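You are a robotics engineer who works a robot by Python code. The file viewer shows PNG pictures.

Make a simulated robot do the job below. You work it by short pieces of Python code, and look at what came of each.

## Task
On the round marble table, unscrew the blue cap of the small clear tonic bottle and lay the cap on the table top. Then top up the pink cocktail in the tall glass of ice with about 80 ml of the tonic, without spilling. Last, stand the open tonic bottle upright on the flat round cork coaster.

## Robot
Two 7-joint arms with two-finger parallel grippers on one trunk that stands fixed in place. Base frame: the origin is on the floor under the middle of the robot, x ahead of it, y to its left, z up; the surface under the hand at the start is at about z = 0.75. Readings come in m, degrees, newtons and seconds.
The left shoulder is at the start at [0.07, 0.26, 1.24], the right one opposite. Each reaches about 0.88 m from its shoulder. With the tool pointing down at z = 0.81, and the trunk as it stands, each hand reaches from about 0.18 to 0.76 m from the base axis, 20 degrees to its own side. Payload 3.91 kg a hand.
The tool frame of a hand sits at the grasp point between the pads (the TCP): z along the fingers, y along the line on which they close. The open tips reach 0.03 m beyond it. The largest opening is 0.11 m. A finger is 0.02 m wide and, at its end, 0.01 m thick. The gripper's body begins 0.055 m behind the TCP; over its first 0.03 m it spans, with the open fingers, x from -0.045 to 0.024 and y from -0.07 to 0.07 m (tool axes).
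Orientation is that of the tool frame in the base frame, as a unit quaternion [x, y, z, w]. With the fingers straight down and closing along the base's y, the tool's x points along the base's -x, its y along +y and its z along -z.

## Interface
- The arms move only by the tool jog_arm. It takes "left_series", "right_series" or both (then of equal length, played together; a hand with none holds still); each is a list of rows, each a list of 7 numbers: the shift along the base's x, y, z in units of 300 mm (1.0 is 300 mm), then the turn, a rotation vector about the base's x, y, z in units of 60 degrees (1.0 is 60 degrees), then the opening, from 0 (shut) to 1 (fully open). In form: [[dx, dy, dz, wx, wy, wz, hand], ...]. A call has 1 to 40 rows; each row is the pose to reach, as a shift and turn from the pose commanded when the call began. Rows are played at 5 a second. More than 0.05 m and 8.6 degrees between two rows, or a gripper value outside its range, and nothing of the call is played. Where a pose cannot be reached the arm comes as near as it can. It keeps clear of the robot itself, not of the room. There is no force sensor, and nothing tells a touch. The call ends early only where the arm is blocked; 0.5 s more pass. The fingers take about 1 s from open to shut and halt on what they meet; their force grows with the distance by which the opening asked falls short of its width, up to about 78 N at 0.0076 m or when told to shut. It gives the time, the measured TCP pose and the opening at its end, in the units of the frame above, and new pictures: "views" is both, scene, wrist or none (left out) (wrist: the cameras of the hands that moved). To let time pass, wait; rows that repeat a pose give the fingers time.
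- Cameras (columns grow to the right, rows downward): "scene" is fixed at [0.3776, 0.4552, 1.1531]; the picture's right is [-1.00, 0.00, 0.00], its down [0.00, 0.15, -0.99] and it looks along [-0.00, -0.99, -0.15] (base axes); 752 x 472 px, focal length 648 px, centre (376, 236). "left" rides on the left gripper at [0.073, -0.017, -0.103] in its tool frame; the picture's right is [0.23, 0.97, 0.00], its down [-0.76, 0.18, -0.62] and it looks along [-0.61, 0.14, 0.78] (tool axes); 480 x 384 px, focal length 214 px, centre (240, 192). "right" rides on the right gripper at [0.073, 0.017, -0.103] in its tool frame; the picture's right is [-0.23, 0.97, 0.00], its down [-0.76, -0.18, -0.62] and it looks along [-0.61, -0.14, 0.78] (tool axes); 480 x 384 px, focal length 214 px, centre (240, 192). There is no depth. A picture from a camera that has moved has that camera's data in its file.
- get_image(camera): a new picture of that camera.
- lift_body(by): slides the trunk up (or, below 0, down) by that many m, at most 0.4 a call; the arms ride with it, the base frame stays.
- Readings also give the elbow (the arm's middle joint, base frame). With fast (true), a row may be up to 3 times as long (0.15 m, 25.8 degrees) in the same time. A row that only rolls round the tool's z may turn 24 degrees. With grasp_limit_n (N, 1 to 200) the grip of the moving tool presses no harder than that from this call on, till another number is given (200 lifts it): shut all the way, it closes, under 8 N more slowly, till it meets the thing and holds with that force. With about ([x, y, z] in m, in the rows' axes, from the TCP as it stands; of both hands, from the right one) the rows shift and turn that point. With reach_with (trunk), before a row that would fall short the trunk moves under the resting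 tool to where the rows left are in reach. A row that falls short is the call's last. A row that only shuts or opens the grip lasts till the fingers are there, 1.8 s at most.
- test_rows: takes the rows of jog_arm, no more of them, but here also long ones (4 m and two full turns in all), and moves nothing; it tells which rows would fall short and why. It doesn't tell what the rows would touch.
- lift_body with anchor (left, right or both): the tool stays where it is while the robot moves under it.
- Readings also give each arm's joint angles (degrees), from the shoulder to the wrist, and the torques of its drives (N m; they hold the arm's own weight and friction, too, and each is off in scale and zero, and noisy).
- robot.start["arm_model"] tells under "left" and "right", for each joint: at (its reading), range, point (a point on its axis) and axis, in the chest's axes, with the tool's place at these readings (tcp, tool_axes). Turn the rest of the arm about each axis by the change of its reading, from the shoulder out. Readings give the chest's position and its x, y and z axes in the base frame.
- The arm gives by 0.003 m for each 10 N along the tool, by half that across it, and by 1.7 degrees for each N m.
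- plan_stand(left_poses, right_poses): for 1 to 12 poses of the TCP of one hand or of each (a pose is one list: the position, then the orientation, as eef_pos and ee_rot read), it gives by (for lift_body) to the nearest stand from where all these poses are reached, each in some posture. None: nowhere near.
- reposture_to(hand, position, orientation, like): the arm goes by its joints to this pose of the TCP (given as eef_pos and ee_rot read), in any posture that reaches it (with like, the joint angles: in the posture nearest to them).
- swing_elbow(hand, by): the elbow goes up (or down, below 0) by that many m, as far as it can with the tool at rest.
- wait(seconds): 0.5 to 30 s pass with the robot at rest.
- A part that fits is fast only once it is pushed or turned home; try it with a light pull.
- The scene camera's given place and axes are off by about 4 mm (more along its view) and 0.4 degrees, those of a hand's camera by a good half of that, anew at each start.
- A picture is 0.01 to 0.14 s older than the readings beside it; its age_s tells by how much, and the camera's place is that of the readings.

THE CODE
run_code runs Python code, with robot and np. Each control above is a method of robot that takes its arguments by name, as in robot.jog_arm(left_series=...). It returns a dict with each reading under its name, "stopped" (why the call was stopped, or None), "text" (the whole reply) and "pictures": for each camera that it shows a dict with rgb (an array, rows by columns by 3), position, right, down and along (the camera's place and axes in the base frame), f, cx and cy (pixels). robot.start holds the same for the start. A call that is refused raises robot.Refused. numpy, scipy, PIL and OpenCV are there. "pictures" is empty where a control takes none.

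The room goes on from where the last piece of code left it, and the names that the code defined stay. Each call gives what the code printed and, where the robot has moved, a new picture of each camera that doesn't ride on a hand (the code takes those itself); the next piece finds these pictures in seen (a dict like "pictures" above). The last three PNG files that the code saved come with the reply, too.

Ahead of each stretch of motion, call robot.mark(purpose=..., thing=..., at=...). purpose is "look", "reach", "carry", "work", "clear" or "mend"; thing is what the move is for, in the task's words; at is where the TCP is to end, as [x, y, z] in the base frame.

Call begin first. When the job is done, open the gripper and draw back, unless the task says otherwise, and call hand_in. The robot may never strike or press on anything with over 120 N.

Request:
begin()

```text
The code runs in /workdir/runs/start0.
t: 0.0
left_eef_pos: [0.5221, -0.0777, 1.1331]
left_ee_rot: [0.0, 1.0, 0.0, 0.0]
left_width: 0.1097
left_joint angles: [129.7, -17.8, -127.1, 74.3, -48.9, 48.8, -172.2]
left_joint torques: [18.08, 9.88, 1.51, -2.92, -0.13, 0.26, -0.2]
left_elbow: [0.3552, 0.1224, 1.4513]
right_eef_pos: [0.3684, -0.5276, 1.2315]
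right_ee_rot: [0.0, 1.0, 0.002, 0.0]
right_width: 0.11
right_joint angles: [-3.4, 134.4, 6.1, 108.0, -74.2, 42.0, 118.0]
right_joint torques: [8.99, 13.13, 6.09, -4.06, 0.08, -0.13, -0.19]
right_elbow: [0.1154, -0.5298, 1.5019]
trunk travel left (down, up): [-0.75, 0.19]
chest position: [0.0, 0.0002, 1.2399]
chest axes: [[1.0, 0.0, -0.0001], [0.0, 1.0, 0.0003], [0.0001, -0.0003, 1.0]]
at 0 s; pictures: scene
```

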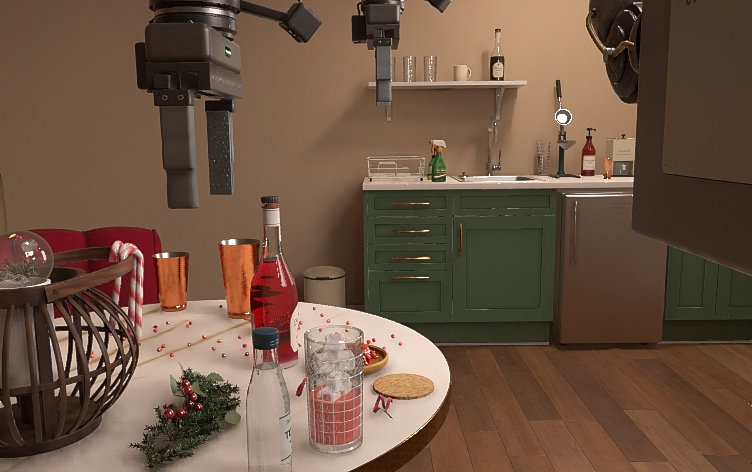

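```python
from PIL import Image
import json
print(robot.start.keys())
print(robot.start['arm_model'])
P={}
for c in ['scene','left','right']:
    r=robot.get_image(camera=c)
    p=r['pictures'][c]; P[c]=p
    print(c,{k:v for k,v in p.items() if k!='rgb'})
    im=Image.fromarray(p['rgb']); im=im.resize((im.width*2,im.height*2),Image.LANCZOS); im.save(c+'.png')
print(r['text'])
```

```text
dict_keys(['stopped', 'text', 't', 'left_eef_pos', 'left_ee_rot', 'left_width', 'left_joint angles', 'left_joint torques', 'left_elbow', 'right_eef_pos', 'right_ee_rot', 'right_width', 'right_joint angles', 'right_joint torques', 'right_elbow', 'trunk travel left (down, up)', 'chest position', 'chest axes', 'pictures', 'arm_model'])
{'left': {'at': [129.67, -17.81, -127.11, 74.34, -48.89, 48.81, -172.18], 'range': [[-66.0, 170.0], [-23.0, 147.0], [-147.0, 147.0], [2.0, 144.0], [-84.0, 84.0], [-115.0, 115.0], [-172.0, 172.0]], 'point': [[0.0698, 0.1881, 0.0], [0.0698, 0.2605, 0.0], [0.153, 0.2258, 0.069], [0.3532, 0.1213, 0.2108], [0.4635, -0.0703, 0.1337], [0.5213, -0.0783, 0.0827], [0.5213, -0.0783, 0.0277]], 'axis': [[0.0, -1.0, 0.0003], [-0.6384, 0.0002, 0.7697], [-0.7328, 0.3056, -0.6079], [0.6512, 0.5742, -0.4962], [-0.6523, 0.0893, -0.7527], [0.1359, 0.9907, -0.0003], [-0.0002, 0.0003, 1.0]], 'slides': [False, False, False, False, False, False, False], 'tcp': [0.5213, -0.0783, -0.1073], 'tool_axes': [[-1.0, -0.0001, -0.0002], [-0.0001, 1.0, -0.0003], [0.0002, -0.0003, -1.0]]}, 'right': {'at': [-3.44, 134.42, 6.06, 108.0, -74.21, 42.04, 118.01], 'range': [[-66.0, 170.0], [-23.0, 147.0], [-147.0, 147.0], [2.0, 144.0], [-84.0, 84.0], [-115.0, 115.0], [-172.0, 172.0]], 'point': [[0.0698, -0.1874, 0.0001], [0.0698, -0.2598, 0.0002], [0.0746, -0.3409, 0.0795], [0.1166, -0.5277, 0.2651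], [0.3445, -0.4806, 0.2392], [0.3689, -0.5264, 0.1816], [0.3689, -0.5263, 0.1266]], 'axis': [[0.0, -1.0, 0.0003], [-0.9982, 0.0, 0.0598], [0.0419, -0.7141, 0.6988], [-0.0628, 0.6962, 0.7151], [0.3479, -0.6563, 0.6695], [0.883, 0.4693, 0.0012], [0.001, 0.0007, -1.0]], 'slides': [False, False, False, False, False, False, False], 'tcp': [0.3691, -0.5262, -0.0084], 'tool_axes': [[-1.0, 0.0003, -0.001], [0.0003, 1.0, 0.0007], [0.001, 0.0007, -1.0]]}}
scene {'position': array([0.3776, 0.4552, 1.1531]), 'right': array([-1.e+00,  1.e-04,  0.e+00]), 'down': array([ 0.    ,  0.1504, -0.9886]), 'along': array([-1.000e-04, -9.886e-01, -1.504e-01]), 'f': 648.4, 'cx': 376.0, 'cy': 236.0, 'age_s': 0.034}
left {'position': array([ 0.448 , -0.0957,  1.2374]), 'right': array([-2.280e-01,  9.736e-01,  2.000e-04]), 'down': array([0.762 , 0.1783, 0.6225]), 'along': array([ 0.6061,  0.1421, -0.7826]), 'f': 214.3, 'cx': 240.0, 'cy': 192.0, 'age_s': 0.048}
right {'position': array([ 0.2965, -0.5084,  1.3344]), 'right': array([2.290e-01, 9.734e-01, 9.000e-04]), 'down': array([ 0.7607, -0.1796,  0.6238]), 'along': array([ 0.6073, -0.1422, -0.7816]), 'f': 214.3, 'cx': 240.0, 'cy': 192.0, 'age_s': 0.022}
taken
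at 0 s; pictures: scene.png, left.png, right.png
```

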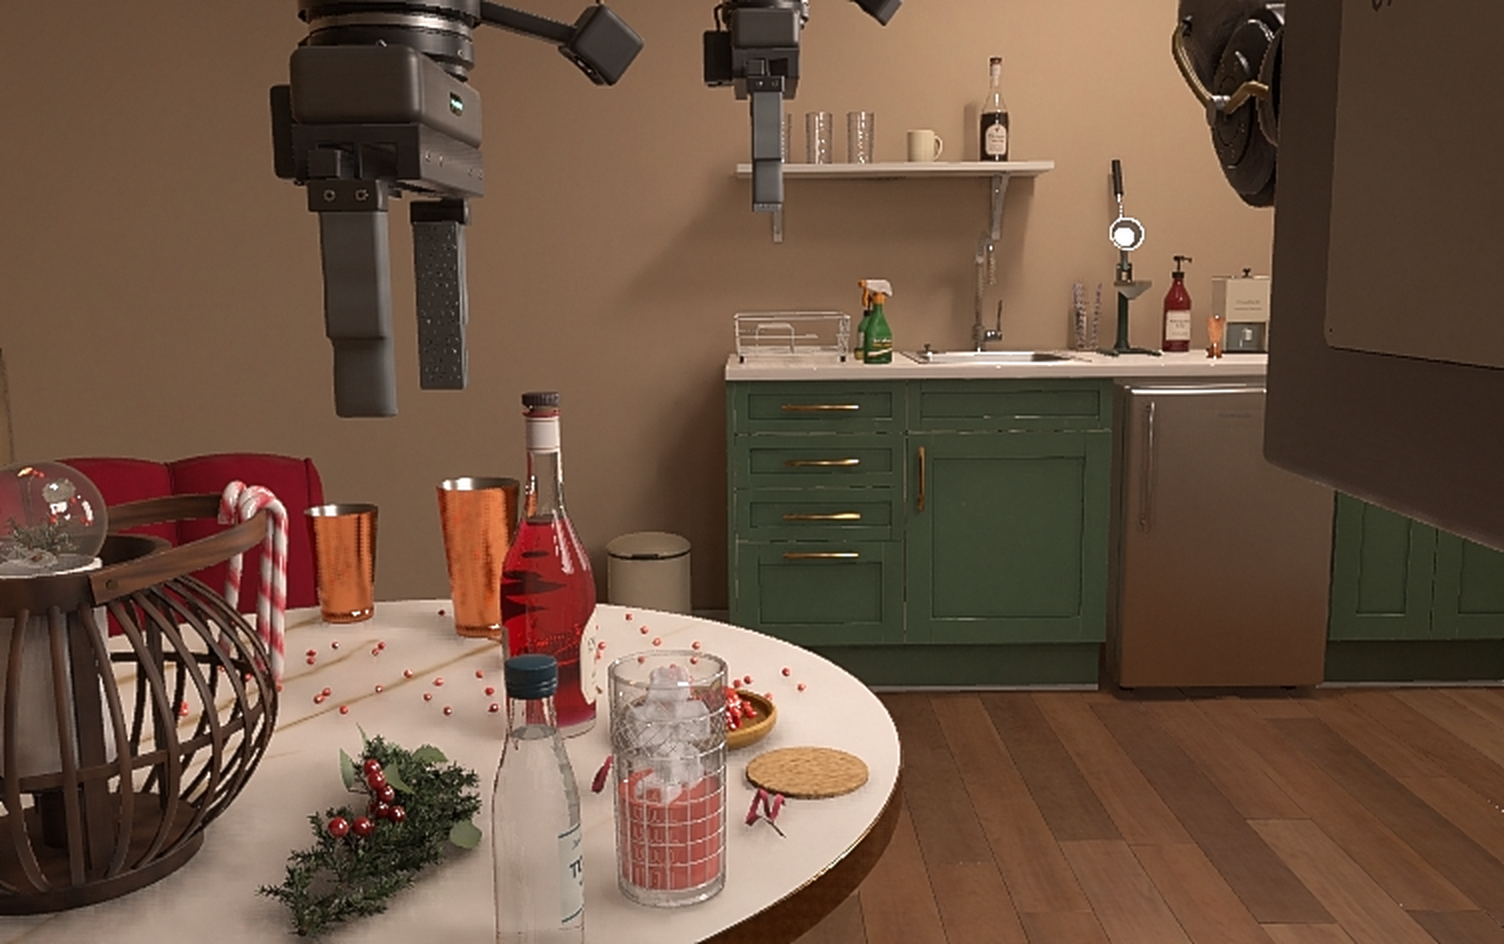

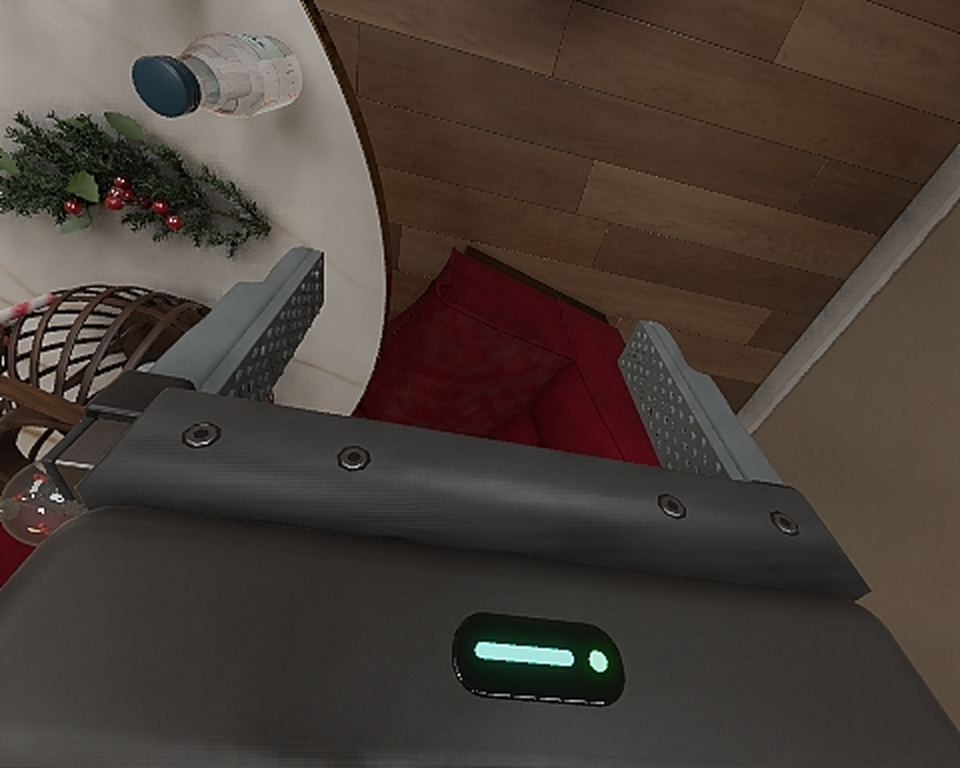

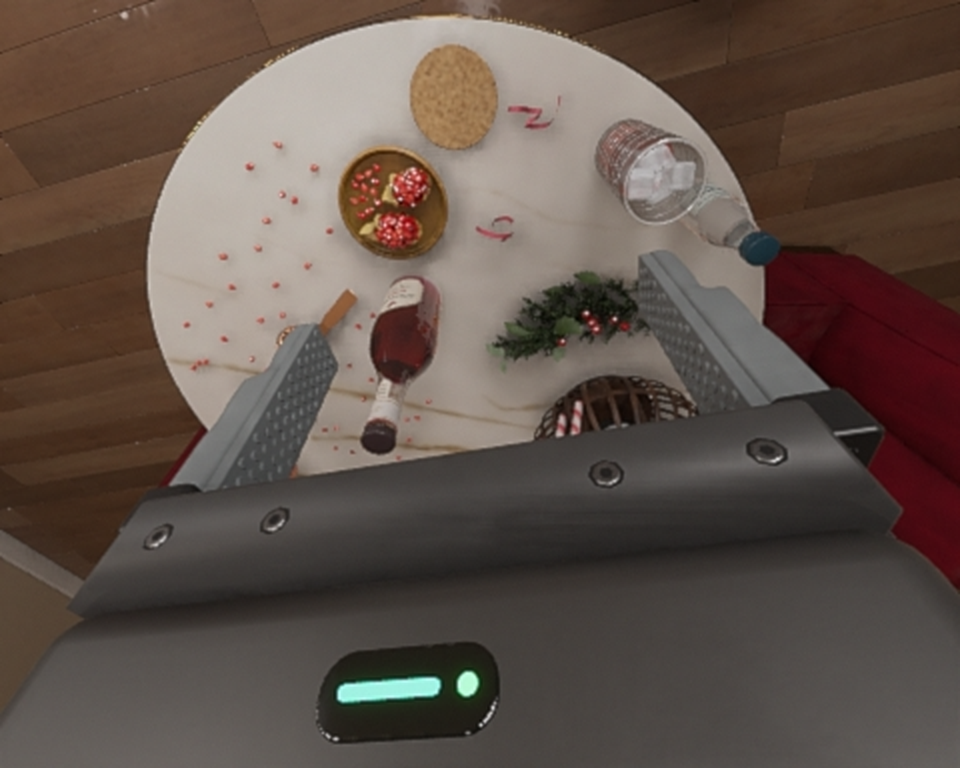

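```python
from PIL import ImageDraw
from scipy.spatial.transform import Rotation as Rot
def crop(p,box,s,name,grid=10):
    im=Image.fromarray(p['rgb']).crop(box); im=im.resize((im.width*s,im.height*s),Image.BICUBIC)
    d=ImageDraw.Draw(im)
    for x in range((box[0]//grid+1)*grid,box[2],grid):
        d.line([((x-box[0])*s,0),((x-box[0])*s,6)],fill=(255,255,0)); 
        if x%(grid*2)==0: d.text(((x-box[0])*s+2,6),str(x),fill=(255,255,0))
    for y in range((box[1]//grid+1)*grid,box[3],grid):
        d.line([(0,(y-box[1])*s),(6,(y-box[1])*s)],fill=(255,255,0)); 
        if y%(grid*2)==0: d.text((8,(y-box[1])*s-4),str(y),fill=(255,255,0))
    im.save(name); return im
def ray(p,u,v):
    d=p['along']+p['right']*(u-p['cx'])/p['f']+p['down']*(v-p['cy'])/p['f']
    return np.array(p['position']),d/np.linalg.norm(d)
def tri(*obs):
    A=np.zeros((3,3));b=np.zeros(3)
    rs=[ray(*o) for o in obs]
    for o,d in rs:
        M=np.eye(3)-np.outer(d,d);A+=M;b+=M@o
    x=np.linalg.solve(A,b)
    return x,[round(float(np.linalg.norm(np.cross(x-o,d))),4) for o,d in rs]
def onz(p,u,v,z):
    o,d=ray(p,u,v); return o+d*(z-o[2])/d[2]
def proj(p,x):
    d=np.array(x)-p['position']; z=d@p['along']
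    return np.array([p['cx']+p['f']*(d@p['right'])/z,p['cy']+p['f']*(d@p['down'])/z])
np.set_printoptions(precision=4,suppress=True)
crop(P['scene'],(220,300,460,472),6,'a.png')
crop(P['left'],(40,0,200,90),8,'b.png')
crop(P['right'],(190,0,410,150),6,'c.png')
```

```text
at 0 s; pictures: a.png, b.png, c.png
```

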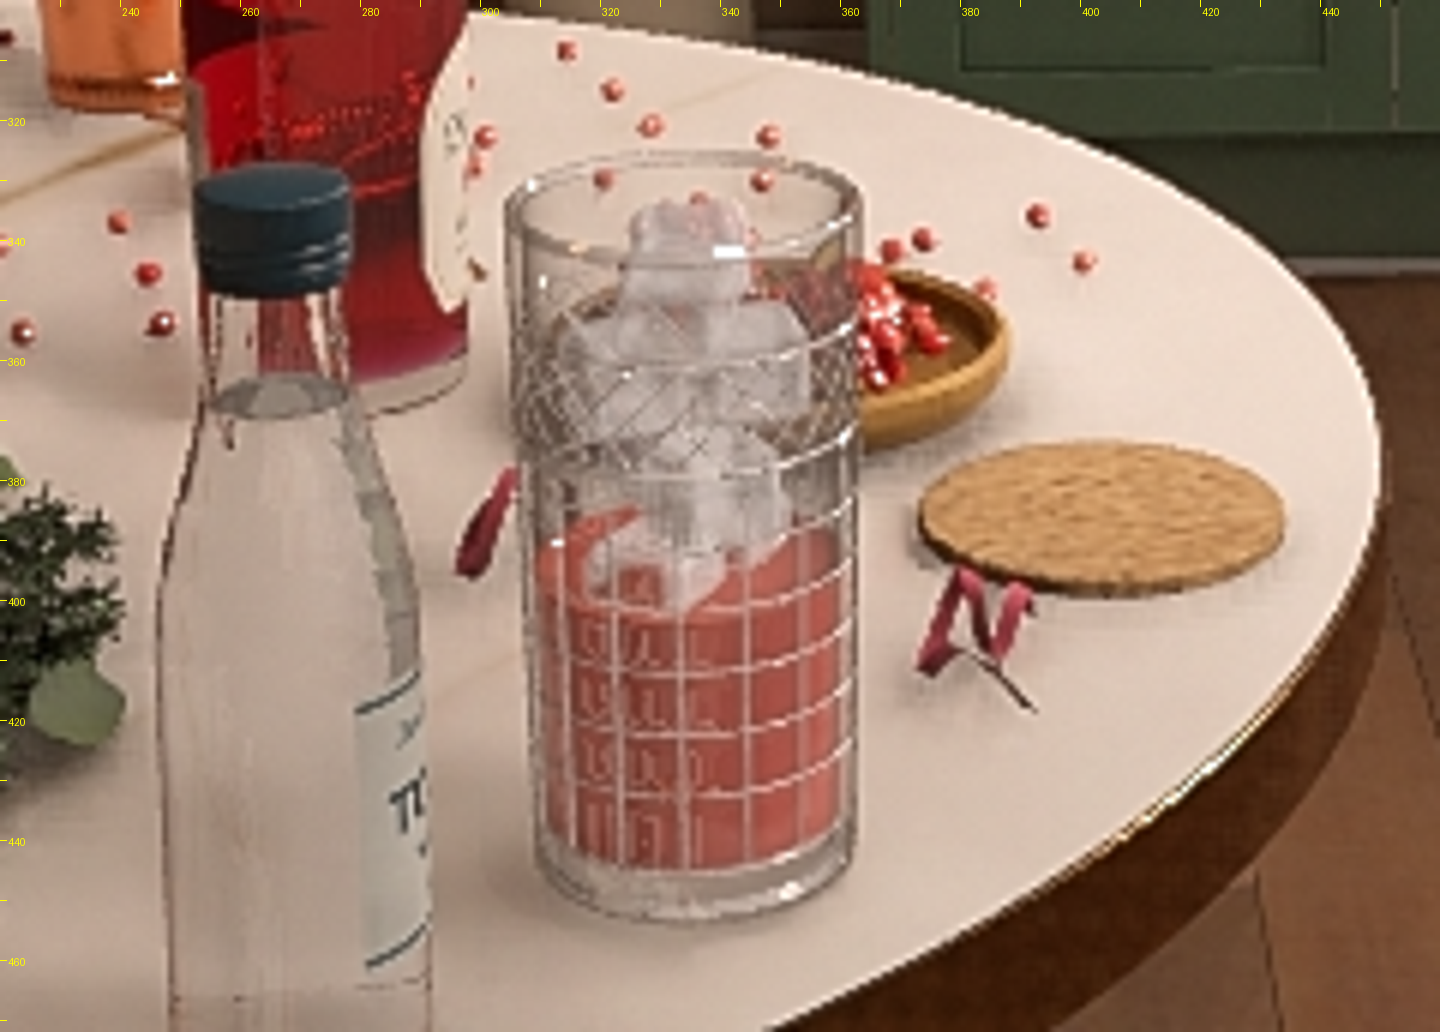

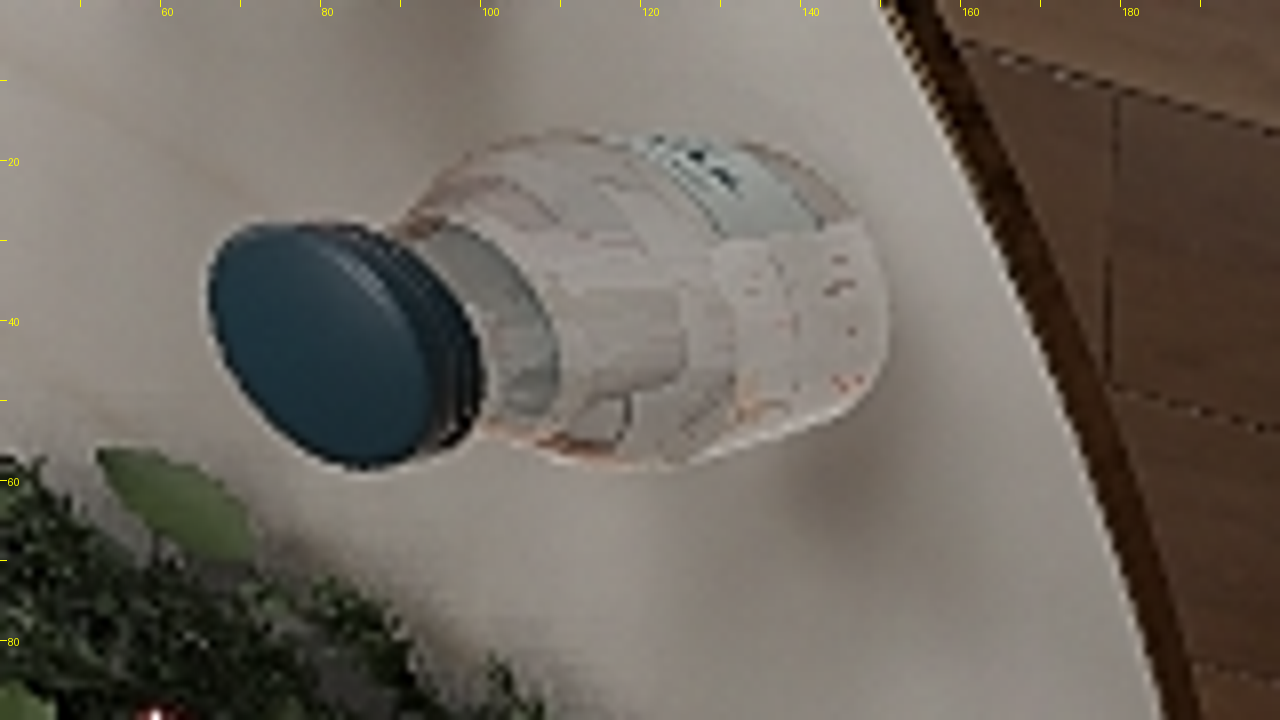

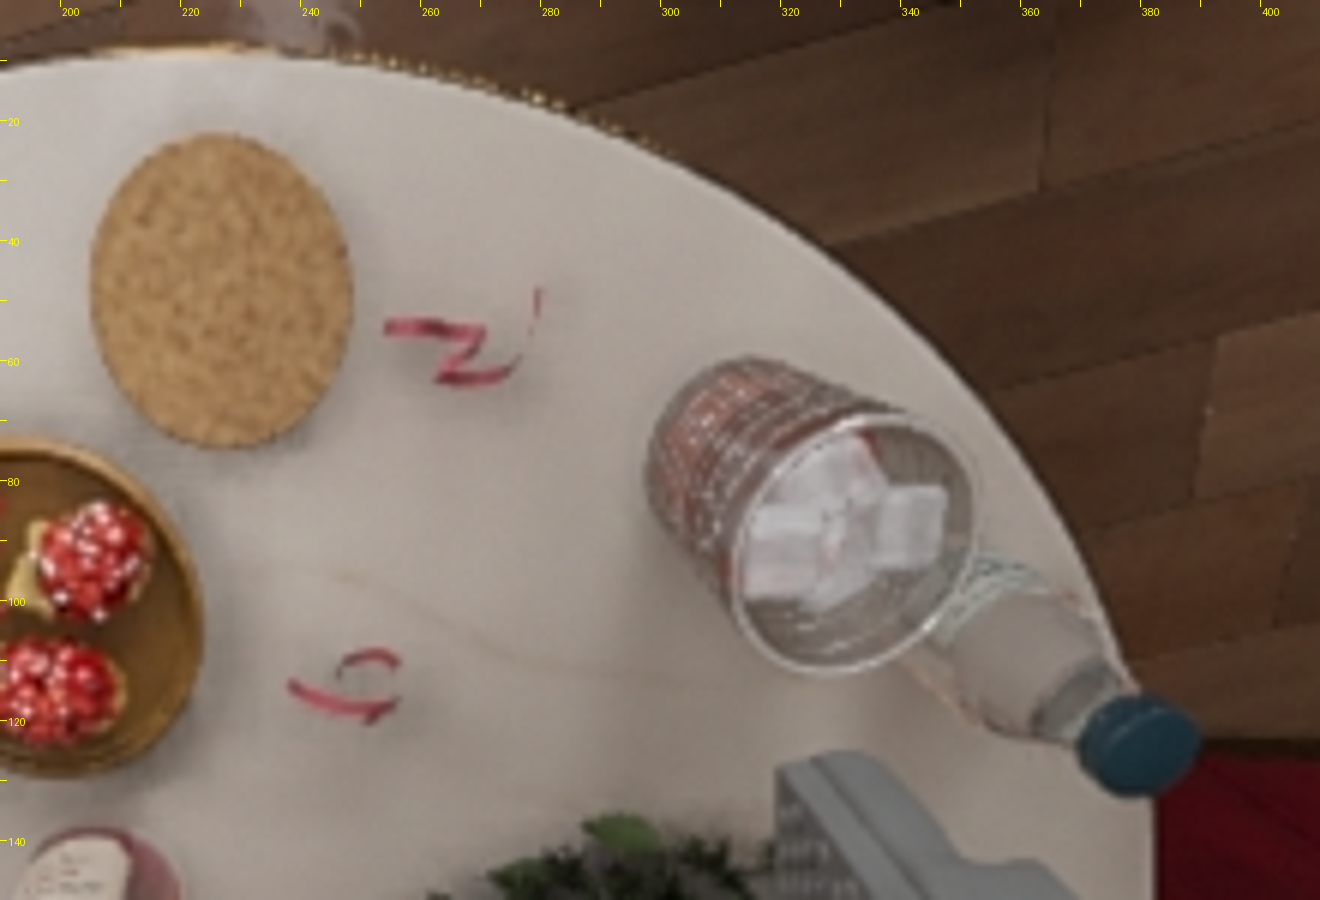

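```python
S,L,R=P['scene'],P['left'],P['right']
print('cap',tri((S,265.3,330.9),(L,80,43.4),(R,380.8,125)))
print('cap SL',tri((S,265.3,330.9),(L,80,43.4)))
print('cap RL',tri((R,380.8,125),(L,80,43.4)))
print('glass rim',tri((S,334,334.2),(R,332.2,90.5)))
print('coaster',tri((S,403.7,385.2),(R,226.8,48.6)))
print('red top',tri((S,270.3,197.5),(R,189.5,219)))
print('berry',tri((S,400.7,343.5),(R,157,84)))
print('berry2',tri((S,393,335.7),(R,139.5,72.5)))
for z in [0.75]:
  print('glass base',onz(S,335.7,441,z))
  print('table edge',[onz(S,*q,z) for q in [(450,376),(350,471),(400,442),(300,302.5),(400,325),(220,300)]])
  print('table edge R',[onz(R,*q,z) for q in [(230,9),(300,25.5),(360,74),(382,135),(74,135),(100,65),(150,22)]])
  print('table edge L',[onz(L,*q,z) for q in [(150,0),(185,90),(192,150),(178,205)]])
  print('bowl',onz(R,196,101,0.77),'sprig',onz(R,245,175,z),onz(R,290,138,z),onz(L,135,115,z),onz(L,62,60,z),'ribbon',onz(R,268,57,z),onz(R,248,114,z))
```

```text
cap (array([ 0.5101, -0.2777,  0.9289]), [0.0031, 0.0021, 0.0024])
cap SL (array([ 0.5086, -0.275 ,  0.9304]), [0.0021, 0.0021])
cap RL (array([ 0.5124, -0.2773,  0.927 ]), [0.001, 0.001])
glass rim (array([ 0.4341, -0.3625,  0.8996]), [0.0018, 0.0018])
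coaster (array([ 0.3348, -0.5478,  0.7561]), [0.0023, 0.0023])
red top (array([ 0.5606, -0.6684,  1.0494]), [0.0007, 0.0007])
berry (array([ 0.3482, -0.726 ,  0.7711]), [0.0177, 0.0177])
berry2 (array([ 0.3394, -0.7566,  0.773 ]), [0.0052, 0.0052])
glass base [ 0.4316 -0.3642  0.75  ]
table edge [array([ 0.2511, -0.604 ,  0.75  ]), array([ 0.4093, -0.285 ,  0.75  ]), array([ 0.3454, -0.3613,  0.75  ]), array([ 0.5651, -1.1028,  0.75  ]), array([ 0.3253, -0.9086,  0.75  ]), array([ 0.7685, -1.1277,  0.75  ])]
table edge R [array([ 0.2729, -0.5236,  0.75  ]), array([ 0.3336, -0.3838,  0.75  ]), array([ 0.4611, -0.2477,  0.75  ]), array([ 0.6401, -0.1686,  0.75  ]), array([ 0.4368, -1.0313,  0.75  ]), array([ 0.3   , -0.8492,  0.75  ]), array([ 0.2542, -0.6954,  0.75  ])]
table edge L [array([ 0.455 , -0.2508,  0.75  ]), array([ 0.5844, -0.1827,  0.75  ]), array([ 0.7216, -0.1555,  0.75  ]), array([ 0.918, -0.18 ,  0.75 ])]
bowl [ 0.4244 -0.6517  0.77  ] sprig [ 0.6849 -0.5824  0.75  ] [ 0.5885 -0.4274  0.75  ] [ 0.663  -0.2889  0.75  ] [ 0.5843 -0.4202  0.75  ] ribbon [ 0.3751 -0.4596  0.75  ] [ 0.4929 -0.5319  0.75  ]
at 0 s; pictures: none, as the robot has not moved
```

```python
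import cv2
def topview(p,z,x0=0.2,x1=1.0,y0=-0.9,y1=-0.1,res=0.001):
    xs=np.arange(x1,x0,-res); ys=np.arange(y1,y0,-res)
    X,Y=np.meshgrid(xs,ys,indexing='ij')
    D=np.stack([X,Y,np.full_like(X,z)],-1)-p['position']
    zz=D@p['along']; u=p['cx']+p['f']*(D@p['right'])/zz-0.5; v=p['cy']+p['f']*(D@p['down'])/zz-0.5
    im=Image.fromarray(cv2.remap(p['rgb'],u.astype(np.float32),v.astype(np.float32),cv2.INTER_CUBIC))
    d=ImageDraw.Draw(im)
    for x in np.arange(np.ceil(x0*10)/10,x1,0.1):
        d.line([(0,(x1-x)/res),(im.width,(x1-x)/res)],fill=(0,120,255)); d.text((2,(x1-x)/res),'%.1f'%x,fill=(0,0,255))
    for y in np.arange(np.ceil(y0*10)/10,y1,0.1):
        d.line([((y1-y)/res,0),((y1-y)/res,im.height)],fill=(0,120,255)); d.text(((y1-y)/res,2),'%.1f'%y,fill=(0,0,255))
    return im
a=Image.new('RGB',(1610,800)); a.paste(topview(L,0.75),(0,0)); a.paste(topview(R,0.75),(810,0)); a.save('a.png')
topview(S,0.75).save('b.png')
def Rside(yaw,pitch=0,roll=0,up=True):
    y=np.radians(yaw);p=np.radians(pitch)
    z=np.array([np.cos(y)*np.cos(p),np.sin(y)*np.cos(p),-np.sin(p)])
    x=np.array([np.cos(y)*np.sin(p),np.sin(y)*np.sin(p),np.cos(p)])*(1 if up else -1)
    return Rot.from_matrix(np.stack([x,np.cross(z,x),z],1))*Rot.from_euler('z',roll,degrees=True)
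def Rdown(yaw): return Rot.from_euler('z',yaw,degrees=True)*Rot.from_quat([0,1,0,0])
def pose(p,r): return [float(v) for v in list(p)+list(r.as_quat())]
def ps(**k):
    try: return robot.plan_stand(**k)['text']
    except robot.Refused as e: return 'REF '+str(e)
print('L cap',ps(left_poses=[pose([0.511,-0.277,0.935],Rdown(0))]))
print('R cap',ps(right_poses=[pose([0.511,-0.277,0.935],Rdown(0))]))
print('L body',ps(left_poses=[pose([0.511,-0.277,0.82],Rside(-50))]))
print('R body',ps(right_poses=[pose([0.511,-0.277,0.82],Rside(-30))]))
for pitch in [0,15,30]:
  for yaw in [-60,-75,-90]:
    print('L coaster',pitch,yaw,ps(left_poses=[pose([0.335,-0.548,0.825],Rside(yaw,pitch))]))
print('R coaster',ps(right_poses=[pose([0.335,-0.548,0.825],Rside(-40))]))
```

```text
L cap by: None
R cap by: 0.0
L body by: -0.2
R body by: 0.0
L coaster 0 -60 by: None
L coaster 0 -75 by: None
L coaster 0 -90 by: None
L coaster 15 -60 by: None
L coaster 15 -75 by: None
L coaster 15 -90 by: None
L coaster 30 -60 by: None
L coaster 30 -75 by: None
L coaster 30 -90 by: None
R coaster by: 0.0
at 0 s; pictures: scene, a.png, b.png
```

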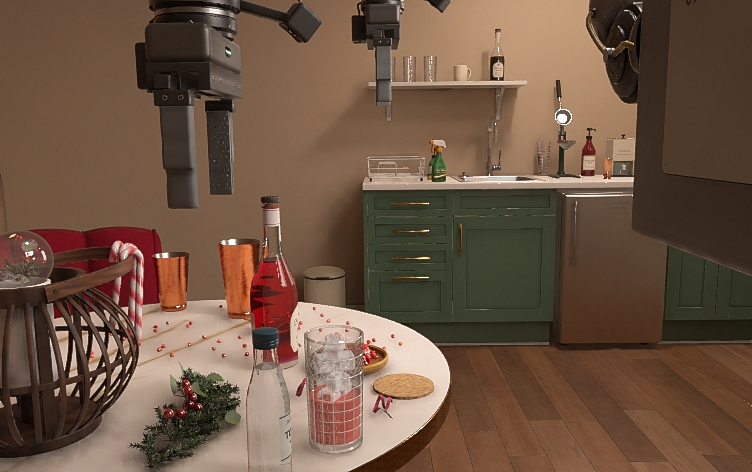

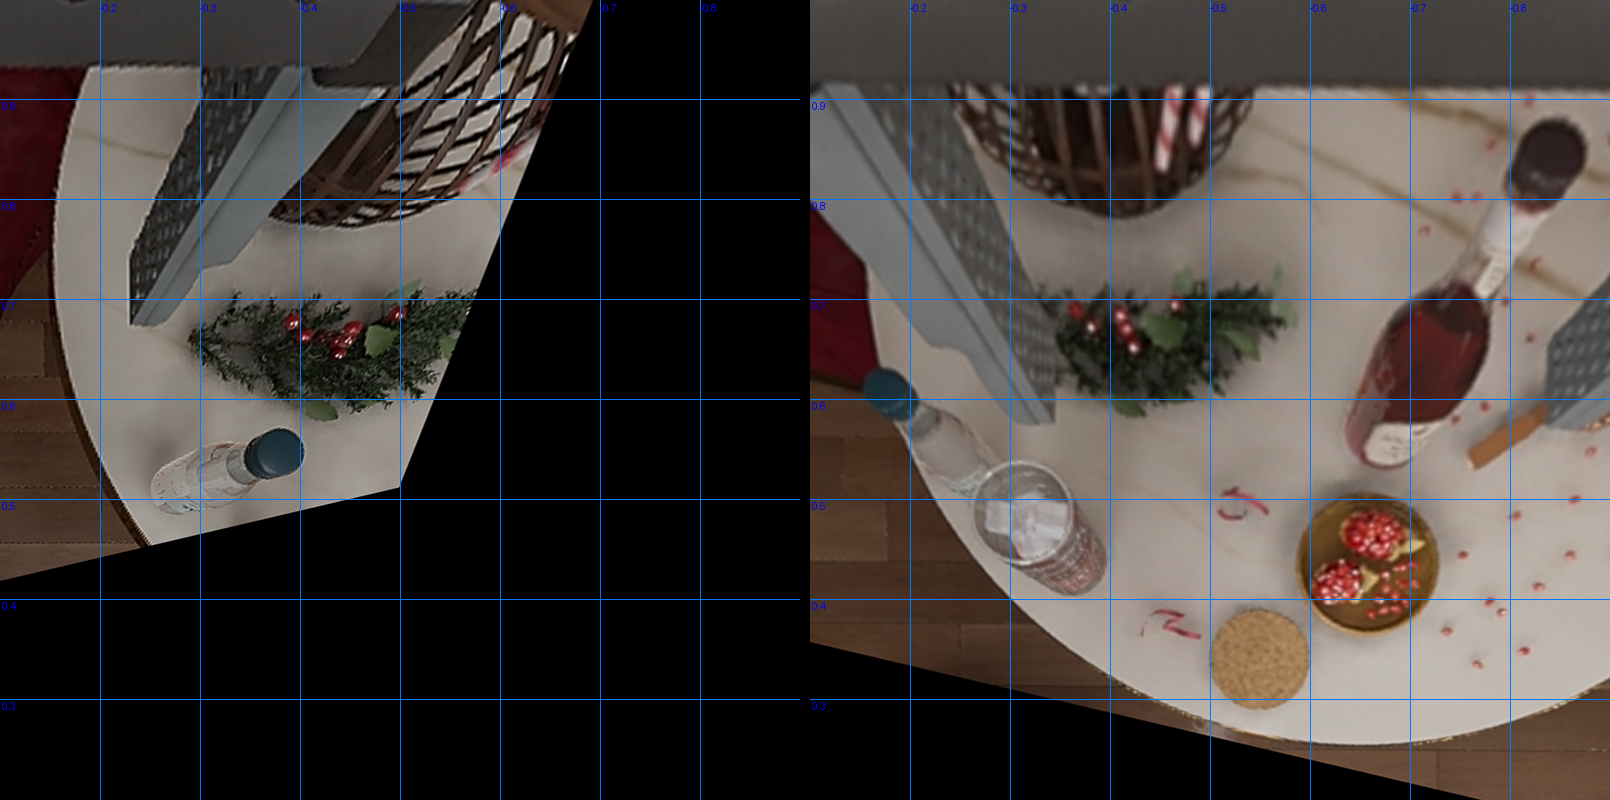

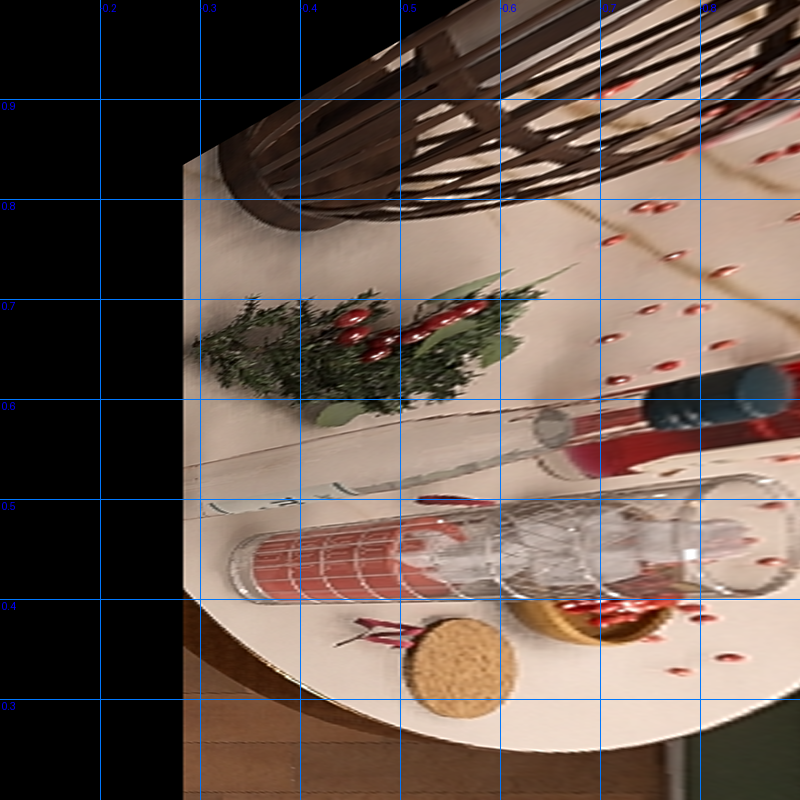

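```python
AM=robot.start['arm_model']
def fk(h,q,cz=1.24):
    m=AM[h]; T=np.eye(4); pts=[];axs=[]
    for i in range(7):
        p=np.array(m['point'][i]);a=np.array(m['axis'][i]);a=a/np.linalg.norm(a)
        pts.append(T[:3,:3]@p+T[:3,3]);axs.append(T[:3,:3]@a)
        Rm=Rot.from_rotvec(a*np.radians(q[i]-m['at'][i])).as_matrix()
        Ti=np.eye(4);Ti[:3,:3]=Rm;Ti[:3,3]=p-Rm@p;T=T@Ti
    tcp=T[:3,:3]@np.array(m['tcp'])+T[:3,3]
    Rm=T[:3,:3]@np.array(m['tool_axes']).T
    o=np.array([0,0,cz])
    return tcp+o,Rot.from_matrix(Rm),np.array(pts)+o,np.array(axs)
def ik(h,p,r,q0,cz,it=100,k=0.0):
    q=np.array(q0,float);rg=np.array(AM[h]['range'])
    for _ in range(it):
        t,Rr,pts,axs=fk(h,q,cz)
        e=np.r_[np.array(p)-t,0.25*(r*Rr.inv()).as_rotvec()]
        J=np.vstack([np.cross(axs,t-pts).T,0.25*axs.T])
        Jp=J.T@np.linalg.inv(J@J.T+1e-4*np.eye(6))
        dq=Jp@e
        if k:
            u=(q-rg.mean(1))/((rg[:,1]-rg[:,0])/2)
            dq+=(np.eye(7)-Jp@J)@(-k*u**3)
        n=np.abs(dq).max()
        if n>0.2:dq*=0.2/n
        q=np.clip(q+np.degrees(dq),rg[:,0],rg[:,1])
        if np.linalg.norm(e)<2e-4 and not k:break
    return q,np.linalg.norm(e)
st=robot.start
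def cur(h,s=None):
    s=s or st
    return np.array(s[h+'_eef_pos']),Rot.from_quat(s[h+'_ee_rot'])
def rows_from(p0,r0,poses):
    return [[*map(float,(np.array(p)-p0)/0.3),*map(float,np.degrees((r*r0.inv()).as_rotvec())/60),float(g)] for p,r,g in poses]
def lin(p0,r0,p1,r1,n,g0=1,g1=1):
    rv=(r1*r0.inv()).as_rotvec()
    return [(np.array(p0)+(np.array(p1)-p0)*s,Rot.from_rotvec(rv*s)*r0,g0+(g1-g0)*s) for s in np.arange(1,n+1)/n]
p0,r0=cur('right')
rr=robot.test_rows(right_series=rows_from(p0,r0,lin(p0,r0,[0.511,-0.277,1.135],Rdown(0),10)))
print(rr)
rng=np.random.default_rng(0)
def sols(h,p,r,cz,n=25):
    rg=np.array(AM[h]['range']);out=[]
    for i in range(n):
        q,e=ik(h,p,r,rng.uniform(rg[:,0],rg[:,1]),cz,60,k=0.05)
        q,e=ik(h,p,r,q,cz,30)
        if e<1e-3: out.append(q)
    out.sort(key=lambda q:q[0])
    for q in out: print('  ',q.round(0),'elbow',fk(h,q,cz)[2][3].round(2),'j5',fk(h,q,cz)[2][4].round(2))
print('L body');sols('left',[0.511,-0.277,0.82],Rside(-50),1.04,12)
print('R cap');sols('right',[0.511,-0.277,0.935],Rdown(0),1.04,12)
print('R body');sols('right',[0.511,-0.277,0.82],Rside(-30),1.04,12)
print('R body hi');sols('right',[0.511,-0.277,0.82],Rside(-30),1.24,12)
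```

```text
{'stopped': None, 'text': 'every row is in reach', 'every row is in reach': '', 'pictures': {}}
L body
   [  37.  -12.  -72.   84.   19.  -27. -156.] elbow [0.29 0.15 0.75] j5 [ 0.36 -0.07  0.79]
   [  37.  -12.  -73.   84.   19.  -27. -155.] elbow [0.3  0.16 0.76] j5 [ 0.36 -0.07  0.79]
   [  49.   -9.  -89.   84.   28.  -31. -141.] elbow [0.35 0.17 0.8 ] j5 [ 0.37 -0.06  0.79]
   [  55.   -9.  -97.   83.   33.  -34. -133.] elbow [0.37 0.17 0.82] j5 [ 0.37 -0.06  0.79]
R cap
   [ 126.   35. -116.  105.  -78.   27.  156.] elbow [ 0.34 -0.45  1.22] j5 [ 0.48 -0.26  1.19]
R body
   [  3.  -5. -27. 128.  64. -19. 141.] elbow [ 0.12 -0.22  0.67] j5 [ 0.29 -0.13  0.8 ]
R body hi
   [ -8. -21.   5.  95.  20.  12. 164.] elbow [ 0.05 -0.13  0.88] j5 [ 0.28 -0.15  0.84]
   [ -8. -12.  -7.  94.  34.   9. 170.] elbow [ 0.05 -0.17  0.87] j5 [ 0.28 -0.15  0.83]
   [ -8. -23.   9.  96.  16.  12. 162.] elbow [ 0.05 -0.12  0.89] j5 [ 0.28 -0.15  0.84]
at 0 s; pictures: scene
```

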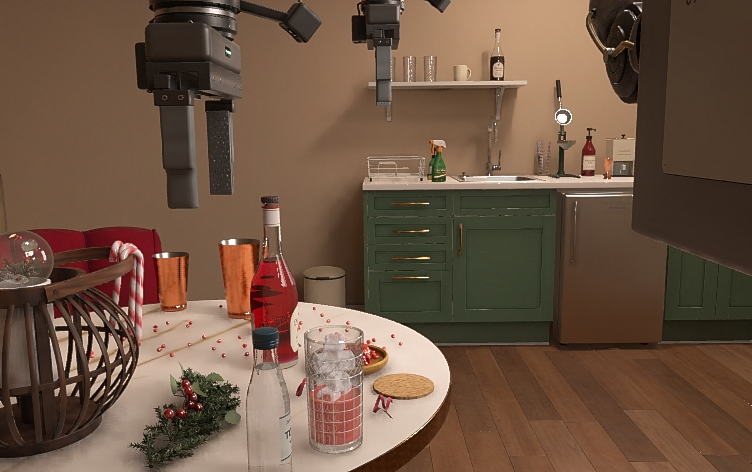

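```python
B=np.array([0.511,-0.277,0.0]); G=np.array([0.433,-0.363,0.0]); C=np.array([0.337,-0.548,0.0])
Z=np.array([0,0,1.0])
def zdir(r): return r.as_matrix()[:,2]
def chain(p0,r0,way,step=0.1,ang=30):
    out=[]
    for p,r in way:
        n=max(1,int(np.ceil(max(np.linalg.norm(p-p0)/step,np.degrees((r*r0.inv()).magnitude())/ang))))
        out+=lin(p0,r0,p,r,n); p0,r0=p,r
    return out
def test(h,way,dz=0,s=None,show=True,q0=None,cz=1.24):
    p0,r0=cur(h,s)
    way=[(np.array(p)-Z*dz,r) for p,r in way]
    ch=chain(p0,r0,way)
    try: t=robot.test_rows(**{h+'_series':rows_from(p0,r0,ch)})['text']
    except robot.Refused as e: t='REF '+str(e)
    print(len(ch),'rows:',t)
    if show:
        q=np.array((s or st)[h+'_joint angles'])
        for p,r in way:
            for pp,rr_,g in chain(p0,r0,[(p,r)],0.03,8):
                q,e=ik(h,pp,rr_,q,cz,4,k=0.02); q,e=ik(h,pp,rr_,q,cz,10)
            p0,r0=p,r
            print('    ',q.round(0),'err %.3f'%e,'elbow',(fk(h,q,cz)[2][3]+Z*dz).round(2))
for dz in [-0.15,-0.2,-0.25]:
  for up in [True,False]:
    r=Rside(-50,0,0,up)
    print('LEFT dz',dz,'cam up',up)
    test('left',[(B+Z*0.83-0.1*zdir(r),r),(B+Z*0.83,r),(np.array([0.517,-0.292,0.92]),Rside(-50,0,45,up)),(np.array([0.517,-0.292,0.93]),Rside(-50,0,95,up))],dz)
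```

```text
LEFT dz -0.15 cam up True
10 rows: every row is in reach
     [  41.    2.  -95.  101.   41.  -32. -153.] err 0.000 elbow [0.32 0.24 0.8 ]
     [  47.  -10.  -92.   78.   31.  -26. -139.] err 0.000 elbow [0.34 0.17 0.84]
     [  68.  -12. -103.   84.   31.  -43. -164.] err 0.000 elbow [0.41 0.15 0.95]
     [  94.  -20. -131.   85.   31.  -56. -172.] err 0.000 elbow [0.42 0.11 1.1 ]
LEFT dz -0.15 cam up False
9 rows: left hand would fall short: row 3, 4, 5, 6, 7, 8, 9 (row 3: the arm would meet the robot's body; short by 0.01 m and 5.0 degrees; another posture of the arm reaches the last pose; with reach_with the robot looks for a place from which the rows are in reach)
     [ 100.  -23. -147.  104.  -52.  -97. -151.] err 0.175 elbow [0.41 0.1  1.12]
     [ 106.  -23. -147.   87.  -25.  -82. -153.] err 0.285 elbow [0.41 0.1  1.16]
     [ 121.  -23. -147.   95.  -40.  -81. -172.] err 0.324 elbow [0.38 0.1  1.24]
     [ 107.  -23. -147.   88.  -84.  -86. -172.] err 0.376 elbow [0.4  0.1  1.16]
LEFT dz -0.2 cam up True
10 rows: every row is in reach
     [  46.    1.  -94.  107.   41.  -40. -154.] err 0.000 elbow [0.34 0.24 0.77]
     [  51.   -9.  -91.   85.   29.  -33. -138.] err 0.000 elbow [0.36 0.17 0.81]
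     [  74.  -11. -100.   89.   25.  -48. -158.] err 0.000 elbow [0.42 0.16 0.94]
     [  97.  -17. -122.   89.   23.  -56. -172.] err 0.000 elbow [0.42 0.13 1.07]
LEFT dz -0.2 cam up False
9 rows: left hand would fall short: row 4, 5, 6, 7, 8, 9 (row 4: the arm would meet the robot's body; short by 0.047 m and 27.0 degrees; another posture of the arm reaches the last pose; with reach_with the robot looks for a place from which the rows are in reach)
     [ 111.  -23. -146.  111.  -39.  -94. -161.] err 0.168 elbow [0.4  0.1  1.14]
     [ 117.  -23. -147.   93.  -15.  -80. -161.] err 0.265 elbow [0.39 0.1  1.17]
     [ 134.  -23. -147.  100.  -30.  -78. -172.] err 0.326 elbow [0.33 0.1  1.26]
     [ 121.  -23. -147.   97.  -82.  -82. -172.] err 0.376 elbow [0.38 0.1  1.19]
LEFT dz -0.25 cam up True
10 rows: every row is in reach
     [  51.   -0.  -93.  112.   41.  -48. -153.] err 0.000 elbow [0.36 0.23 0.75]
     [  57.   -9.  -89.   90.   26.  -40. -135.] err 0.000 elbow [0.38 0.17 0.79]
     [  81.  -11.  -97.   91.   16.  -51. -150.] err 0.000 elbow [0.43 0.16 0.93]
     [ 103.  -15. -116.   92.   12.  -56. -164.] err 0.000 elbow [0.42 0.13 1.06]
LEFT dz -0.25 cam up False
9 rows: left hand would fall short: row 4, 5, 6, 7, 8, 9 (row 4: the arm would meet the robot's body; short by 0.035 m and 23.0 degrees; another posture of the arm reaches the last pose; with reach_with the robot looks for a place from which the rows are in reach)
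     [ 123.  -23. -142.  115.  -31.  -89. -164.] err 0.149 elbow [0.37 0.1  1.15]
     [ 126.  -23. -147.   97.    2.  -76. -172.] err 0.236 elbow [0.36 0.1  1.17]
     [ 152.  -23. -147.  104.   -8.  -76. -172.] err 0.355 elbow [0.25 0.1  1.28]
     [ 138.  -23. -147.  103.  -67.  -80. -172.] err 0.392 elbow [0.32 0.1  1.22]
at 0 s; pictures: scene
```

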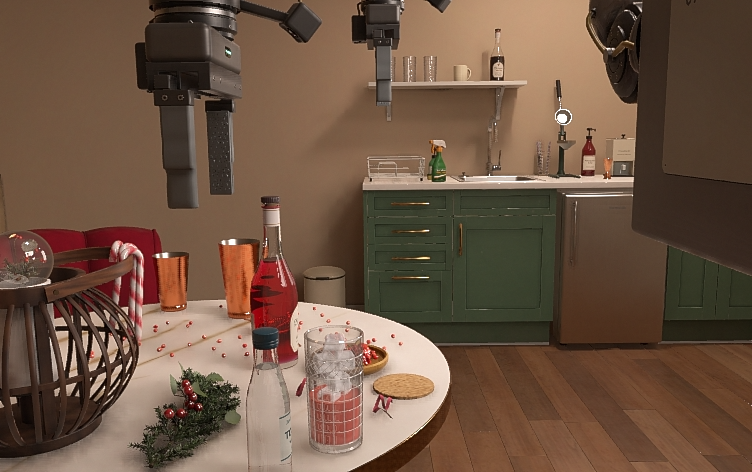

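```python
for dz in [-0.12,-0.2]:
  for y0 in [0,-30,-60]:
    print('RIGHT dz',dz,'start yaw',y0)
    test('right',[(B+Z*1.02,Rdown(y0)),(B+Z*0.937,Rdown(y0))]+[(B+Z*0.937,Rdown(y0+a)) for a in (90,180,270,320)],dz)
```

```text
RIGHT dz -0.12 start yaw 0
17 rows: right hand would fall short: row 12, 13, 14, 15, 16, 17 (row 12: joint 1, 7 at its end (1 is at the shoulder); short by 0.001 m and 165.0 degrees; another posture of the arm reaches the last pose; with reach_with the robot looks for a place from which the rows are in reach)
     [-46. 147.  50. 106. -66.  31. 159.] err 0.015 elbow [ 0.32 -0.45  1.34]
     [-57. 147.  51. 109. -63.  20. 161.] err 0.002 elbow [ 0.36 -0.45  1.29]
     [-56. 147.  51. 109. -63.  20.  71.] err 0.004 elbow [ 0.36 -0.45  1.29]
     [-56. 147.  51. 109. -63.  21. -19.] err 0.004 elbow [ 0.36 -0.45  1.29]
     [ -56.  147.   51.  109.  -63.   21. -109.] err 0.004 elbow [ 0.36 -0.45  1.29]
     [ -56.  147.   50.  109.  -62.   21. -158.] err 0.004 elbow [ 0.35 -0.45  1.29]
RIGHT dz -0.12 start yaw -30
17 rows: right hand would fall short: row 3, 4, 5, 6, 14, 15, 16, 17 (row 3: joint 5, 7 at its end (1 is at the shoulder); short by 0.003 m and 0.0 degrees; another posture of the arm reaches the last pose; with reach_with the robot looks for a place from which the rows are in reach)
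     [-58. 144.  72. 104. -84.  25. 172.] err 0.058 elbow [ 0.35 -0.46  1.28]
     [-66. 143.  74. 107. -83.  15. 172.] err 0.075 elbow [ 0.36 -0.47  1.24]
     [-56. 147.  51. 109. -63.  20. 101.] err 0.003 elbow [ 0.36 -0.45  1.29]
     [-56. 147.  51. 109. -63.  21.  11.] err 0.004 elbow [ 0.36 -0.45  1.29]
     [-56. 147.  51. 109. -63.  21. -79.] err 0.004 elbow [ 0.36 -0.45  1.29]
     [ -56.  147.   51.  109.  -62.   21. -129.] err 0.004 elbow [ 0.36 -0.45  1.29]
RIGHT dz -0.12 start yaw -60
17 rows: right hand would fall short: row 3, 4, 5, 6, 7, 14, 15, 16, 17 (row 3: joint 5, 7 at its end (1 is at the shoulder); short by 0.076 m and 15.0 degrees; another posture of the arm reaches the last pose; with reach_with the robot looks for a place from which the rows are in reach)
     [-61. 144.  77. 104. -84.  22. 172.] err 0.200 elbow [ 0.35 -0.46  1.27]
     [-66. 143.  78. 107. -84.  13. 172.] err 0.214 elbow [ 0.37 -0.46  1.24]
     [-59. 146.  55. 108. -67.  19. 131.] err 0.000 elbow [ 0.36 -0.45  1.28]
     [-56. 147.  51. 109. -63.  21.  41.] err 0.004 elbow [ 0.36 -0.45  1.29]
     [-56. 147.  51. 109. -63.  21. -49.] err 0.004 elbow [ 0.36 -0.45  1.29]
     [-56. 147.  51. 109. -63.  21. -99.] err 0.004 elbow [ 0.36 -0.45  1.29]
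RIGHT dz -0.2 start yaw 0
16 rows: right hand would fall short: row 3, 11, 12, 13, 14, 15, 16 (row 3: joint 2, 5 at its end (1 is at the shoulder); short by 0.02 m and 0.0 degrees; another posture of the arm reaches the last pose; with reach_with the robot looks for a place from which the rows are in reach)
     [-41. 147.  55.  99. -77.  40. 151.] err 0.026 elbow [ 0.3  -0.44  1.28]
     [-50. 147.  57. 106. -72.  29. 158.] err 0.001 elbow [ 0.33 -0.44  1.24]
     [-49. 147.  54. 106. -70.  30.  68.] err 0.005 elbow [ 0.33 -0.44  1.25]
     [-49. 147.  54. 106. -70.  30. -22.] err 0.006 elbow [ 0.33 -0.44  1.25]
     [ -48.  147.   54.  106.  -70.   30. -112.] err 0.006 elbow [ 0.33 -0.44  1.25]
     [ -48.  147.   54.  106.  -70.   30. -162.] err 0.006 elbow [ 0.33 -0.44  1.25]
RIGHT dz -0.2 start yaw -30
16 rows: right hand would fall short: row 3, 4, 5, 13, 14, 15, 16 (row 3: joint 5, 7 at its end (1 is at the shoulder); short by 0.044 m and 5.0 degrees; another posture of the arm reaches the last pose; with reach_with the robot looks for a place from which the rows are in reach)
     [-46. 147.  64.  97. -84.  36. 172.] err 0.030 elbow [ 0.32 -0.44  1.26]
     [-59. 144.  73. 104. -84.  24. 172.] err 0.062 elbow [ 0.35 -0.46  1.2 ]
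     [-49. 147.  55. 106. -70.  30.  98.] err 0.005 elbow [ 0.33 -0.44  1.25]
     [-49. 147.  54. 106. -70.  30.   8.] err 0.006 elbow [ 0.33 -0.44  1.25]
     [-49. 147.  54. 106. -70.  30. -82.] err 0.006 elbow [ 0.33 -0.44  1.25]
     [ -48.  147.   54.  106.  -70.   30. -132.] err 0.006 elbow [ 0.33 -0.44  1.25]
RIGHT dz -0.2 start yaw -60
16 rows: right hand would fall short: row 2, 3, 4, 5, 6, 13, 14, 15, 16 (row 2: joint 5, 7 at its end (1 is at the shoulder); short by 0.036 m and 8.0 degrees; another posture of the arm reaches the last pose; with reach_with the robot looks for a place from which the rows are in reach)
     [-49. 147.  71.  97. -84.  33. 172.] err 0.178 elbow [ 0.33 -0.44  1.25]
     [-61. 144.  78. 104. -84.  22. 172.] err 0.203 elbow [ 0.36 -0.46  1.19]
     [-49. 147.  56. 106. -72.  29. 128.] err 0.002 elbow [ 0.33 -0.44  1.24]
     [-49. 147.  54. 106. -70.  30.  38.] err 0.006 elbow [ 0.33 -0.44  1.25]
     [-49. 147.  54. 106. -70.  30. -52.] err 0.006 elbow [ 0.33 -0.44  1.25]
     [ -49.  147.   54.  106.  -70.   30. -102.] err 0.006 elbow [ 0.33 -0.44  1.25]
at 0 s; pictures: scene
```

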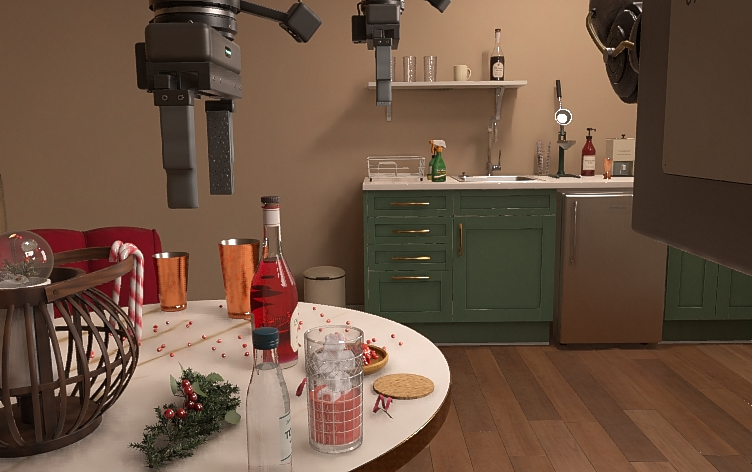

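```python
for cz in [1.24,1.14,1.04]:
    print('cz',cz)
    for nm,p,r in [('pre',B+Z*0.83-0.09*zdir(Rside(-28)),Rside(-28)),('grasp',B+Z*0.83,Rside(-28)),('pour0',np.array([0.39,-0.46,0.93]),Rside(-25)),('pour',np.array([0.39,-0.46,0.93]),Rside(-25,0,-92)),('coaster',C+Z*0.835,Rside(-35))]:
        rg=np.array(AM['right']['range'])
        q,e=ik('right',p,r,[0,10,-20,100,40,0,140+(-90 if nm=='pour' else 0)],cz,60,k=0.03);q,e=ik('right',p,r,q,cz,30)
        print('  ',nm,q.round(0),'%.3f'%e,fk('right',q,cz)[2][3].round(2),fk('right',q,cz)[2][4].round(2),ps(right_poses=[pose(p+Z*(1.24-cz),r)]))
```

```text
cz 1.24
   pre [-19. -10. -19. 104.  42.  12. 170.] 0.000 [-0.03 -0.18  0.88] [ 0.2  -0.11  0.85] by: 0.0
   grasp [ -9. -11.  -8.  97.  33.   7. 170.] 0.000 [ 0.04 -0.18  0.87] [ 0.27 -0.15  0.84] by: 0.0
   pour0 [-25.  -3.  26. 128.   0. -14. 172.] 0.072 [-0.06 -0.26  0.89] [ 0.15 -0.35  0.91] by: 0.0
   pour [-30.  22.  -2. 127.  38. -15.  99.] 0.000 [-0.08 -0.4   0.92] [ 0.15 -0.35  0.91] by: 0.0
   coaster [  6. -19.  89. 106. -54.  -3. 172.] 0.007 [ 0.11 -0.16  0.87] [ 0.12 -0.39  0.83] by: 0.0
cz 1.14
   pre [-17.  -7. -30. 123.  53.  -1. 155.] 0.000 [-0.01 -0.2   0.77] [ 0.2  -0.11  0.83] by: 0.0
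   grasp [ -6.  -6. -19. 115.  46.  -9. 160.] 0.000 [ 0.06 -0.21  0.76] [ 0.28 -0.15  0.82] by: 0.0
   pour0 [-20.  46. -26. 144.  75. -29. 172.] 0.026 [ 0.   -0.52  0.87] [ 0.16 -0.35  0.89] by: 0.0
   pour [-27.  25.   2. 144.  40. -34.  91.] 0.000 [-0.06 -0.42  0.82] [ 0.16 -0.35  0.89] by: 0.0
   coaster [-23.  -5.  44. 126.  -8. -14. 172.] 0.097 [-0.06 -0.25  0.78] [ 0.12 -0.4   0.82] by: 0.0
cz 1.04
   pre [-10. -12. -35. 139.  60. -11. 131.] 0.000 [ 0.03 -0.17  0.67] [ 0.2  -0.1   0.82] by: 0.0
   grasp [  2.  -8. -23. 130.  56. -22. 140.] 0.000 [ 0.11 -0.2   0.67] [ 0.29 -0.14  0.81] by: 0.0
   pour0 [-14.  24.  10. 144.  38. -60. 172.] 0.114 [ 0.02 -0.42  0.7 ] [ 0.21 -0.38  0.82] by: 0.1
   pour [-15.  22.  15. 144.  28. -61.  89.] 0.110 [ 0.01 -0.41  0.7 ] [ 0.21 -0.39  0.82] by: 0.1
   coaster [-36.  57. -18. 144.  84. -27. 172.] 0.072 [-0.03 -0.57  0.85] [ 0.12 -0.4   0.8 ] by: 0.0
at 0 s; pictures: scene
```

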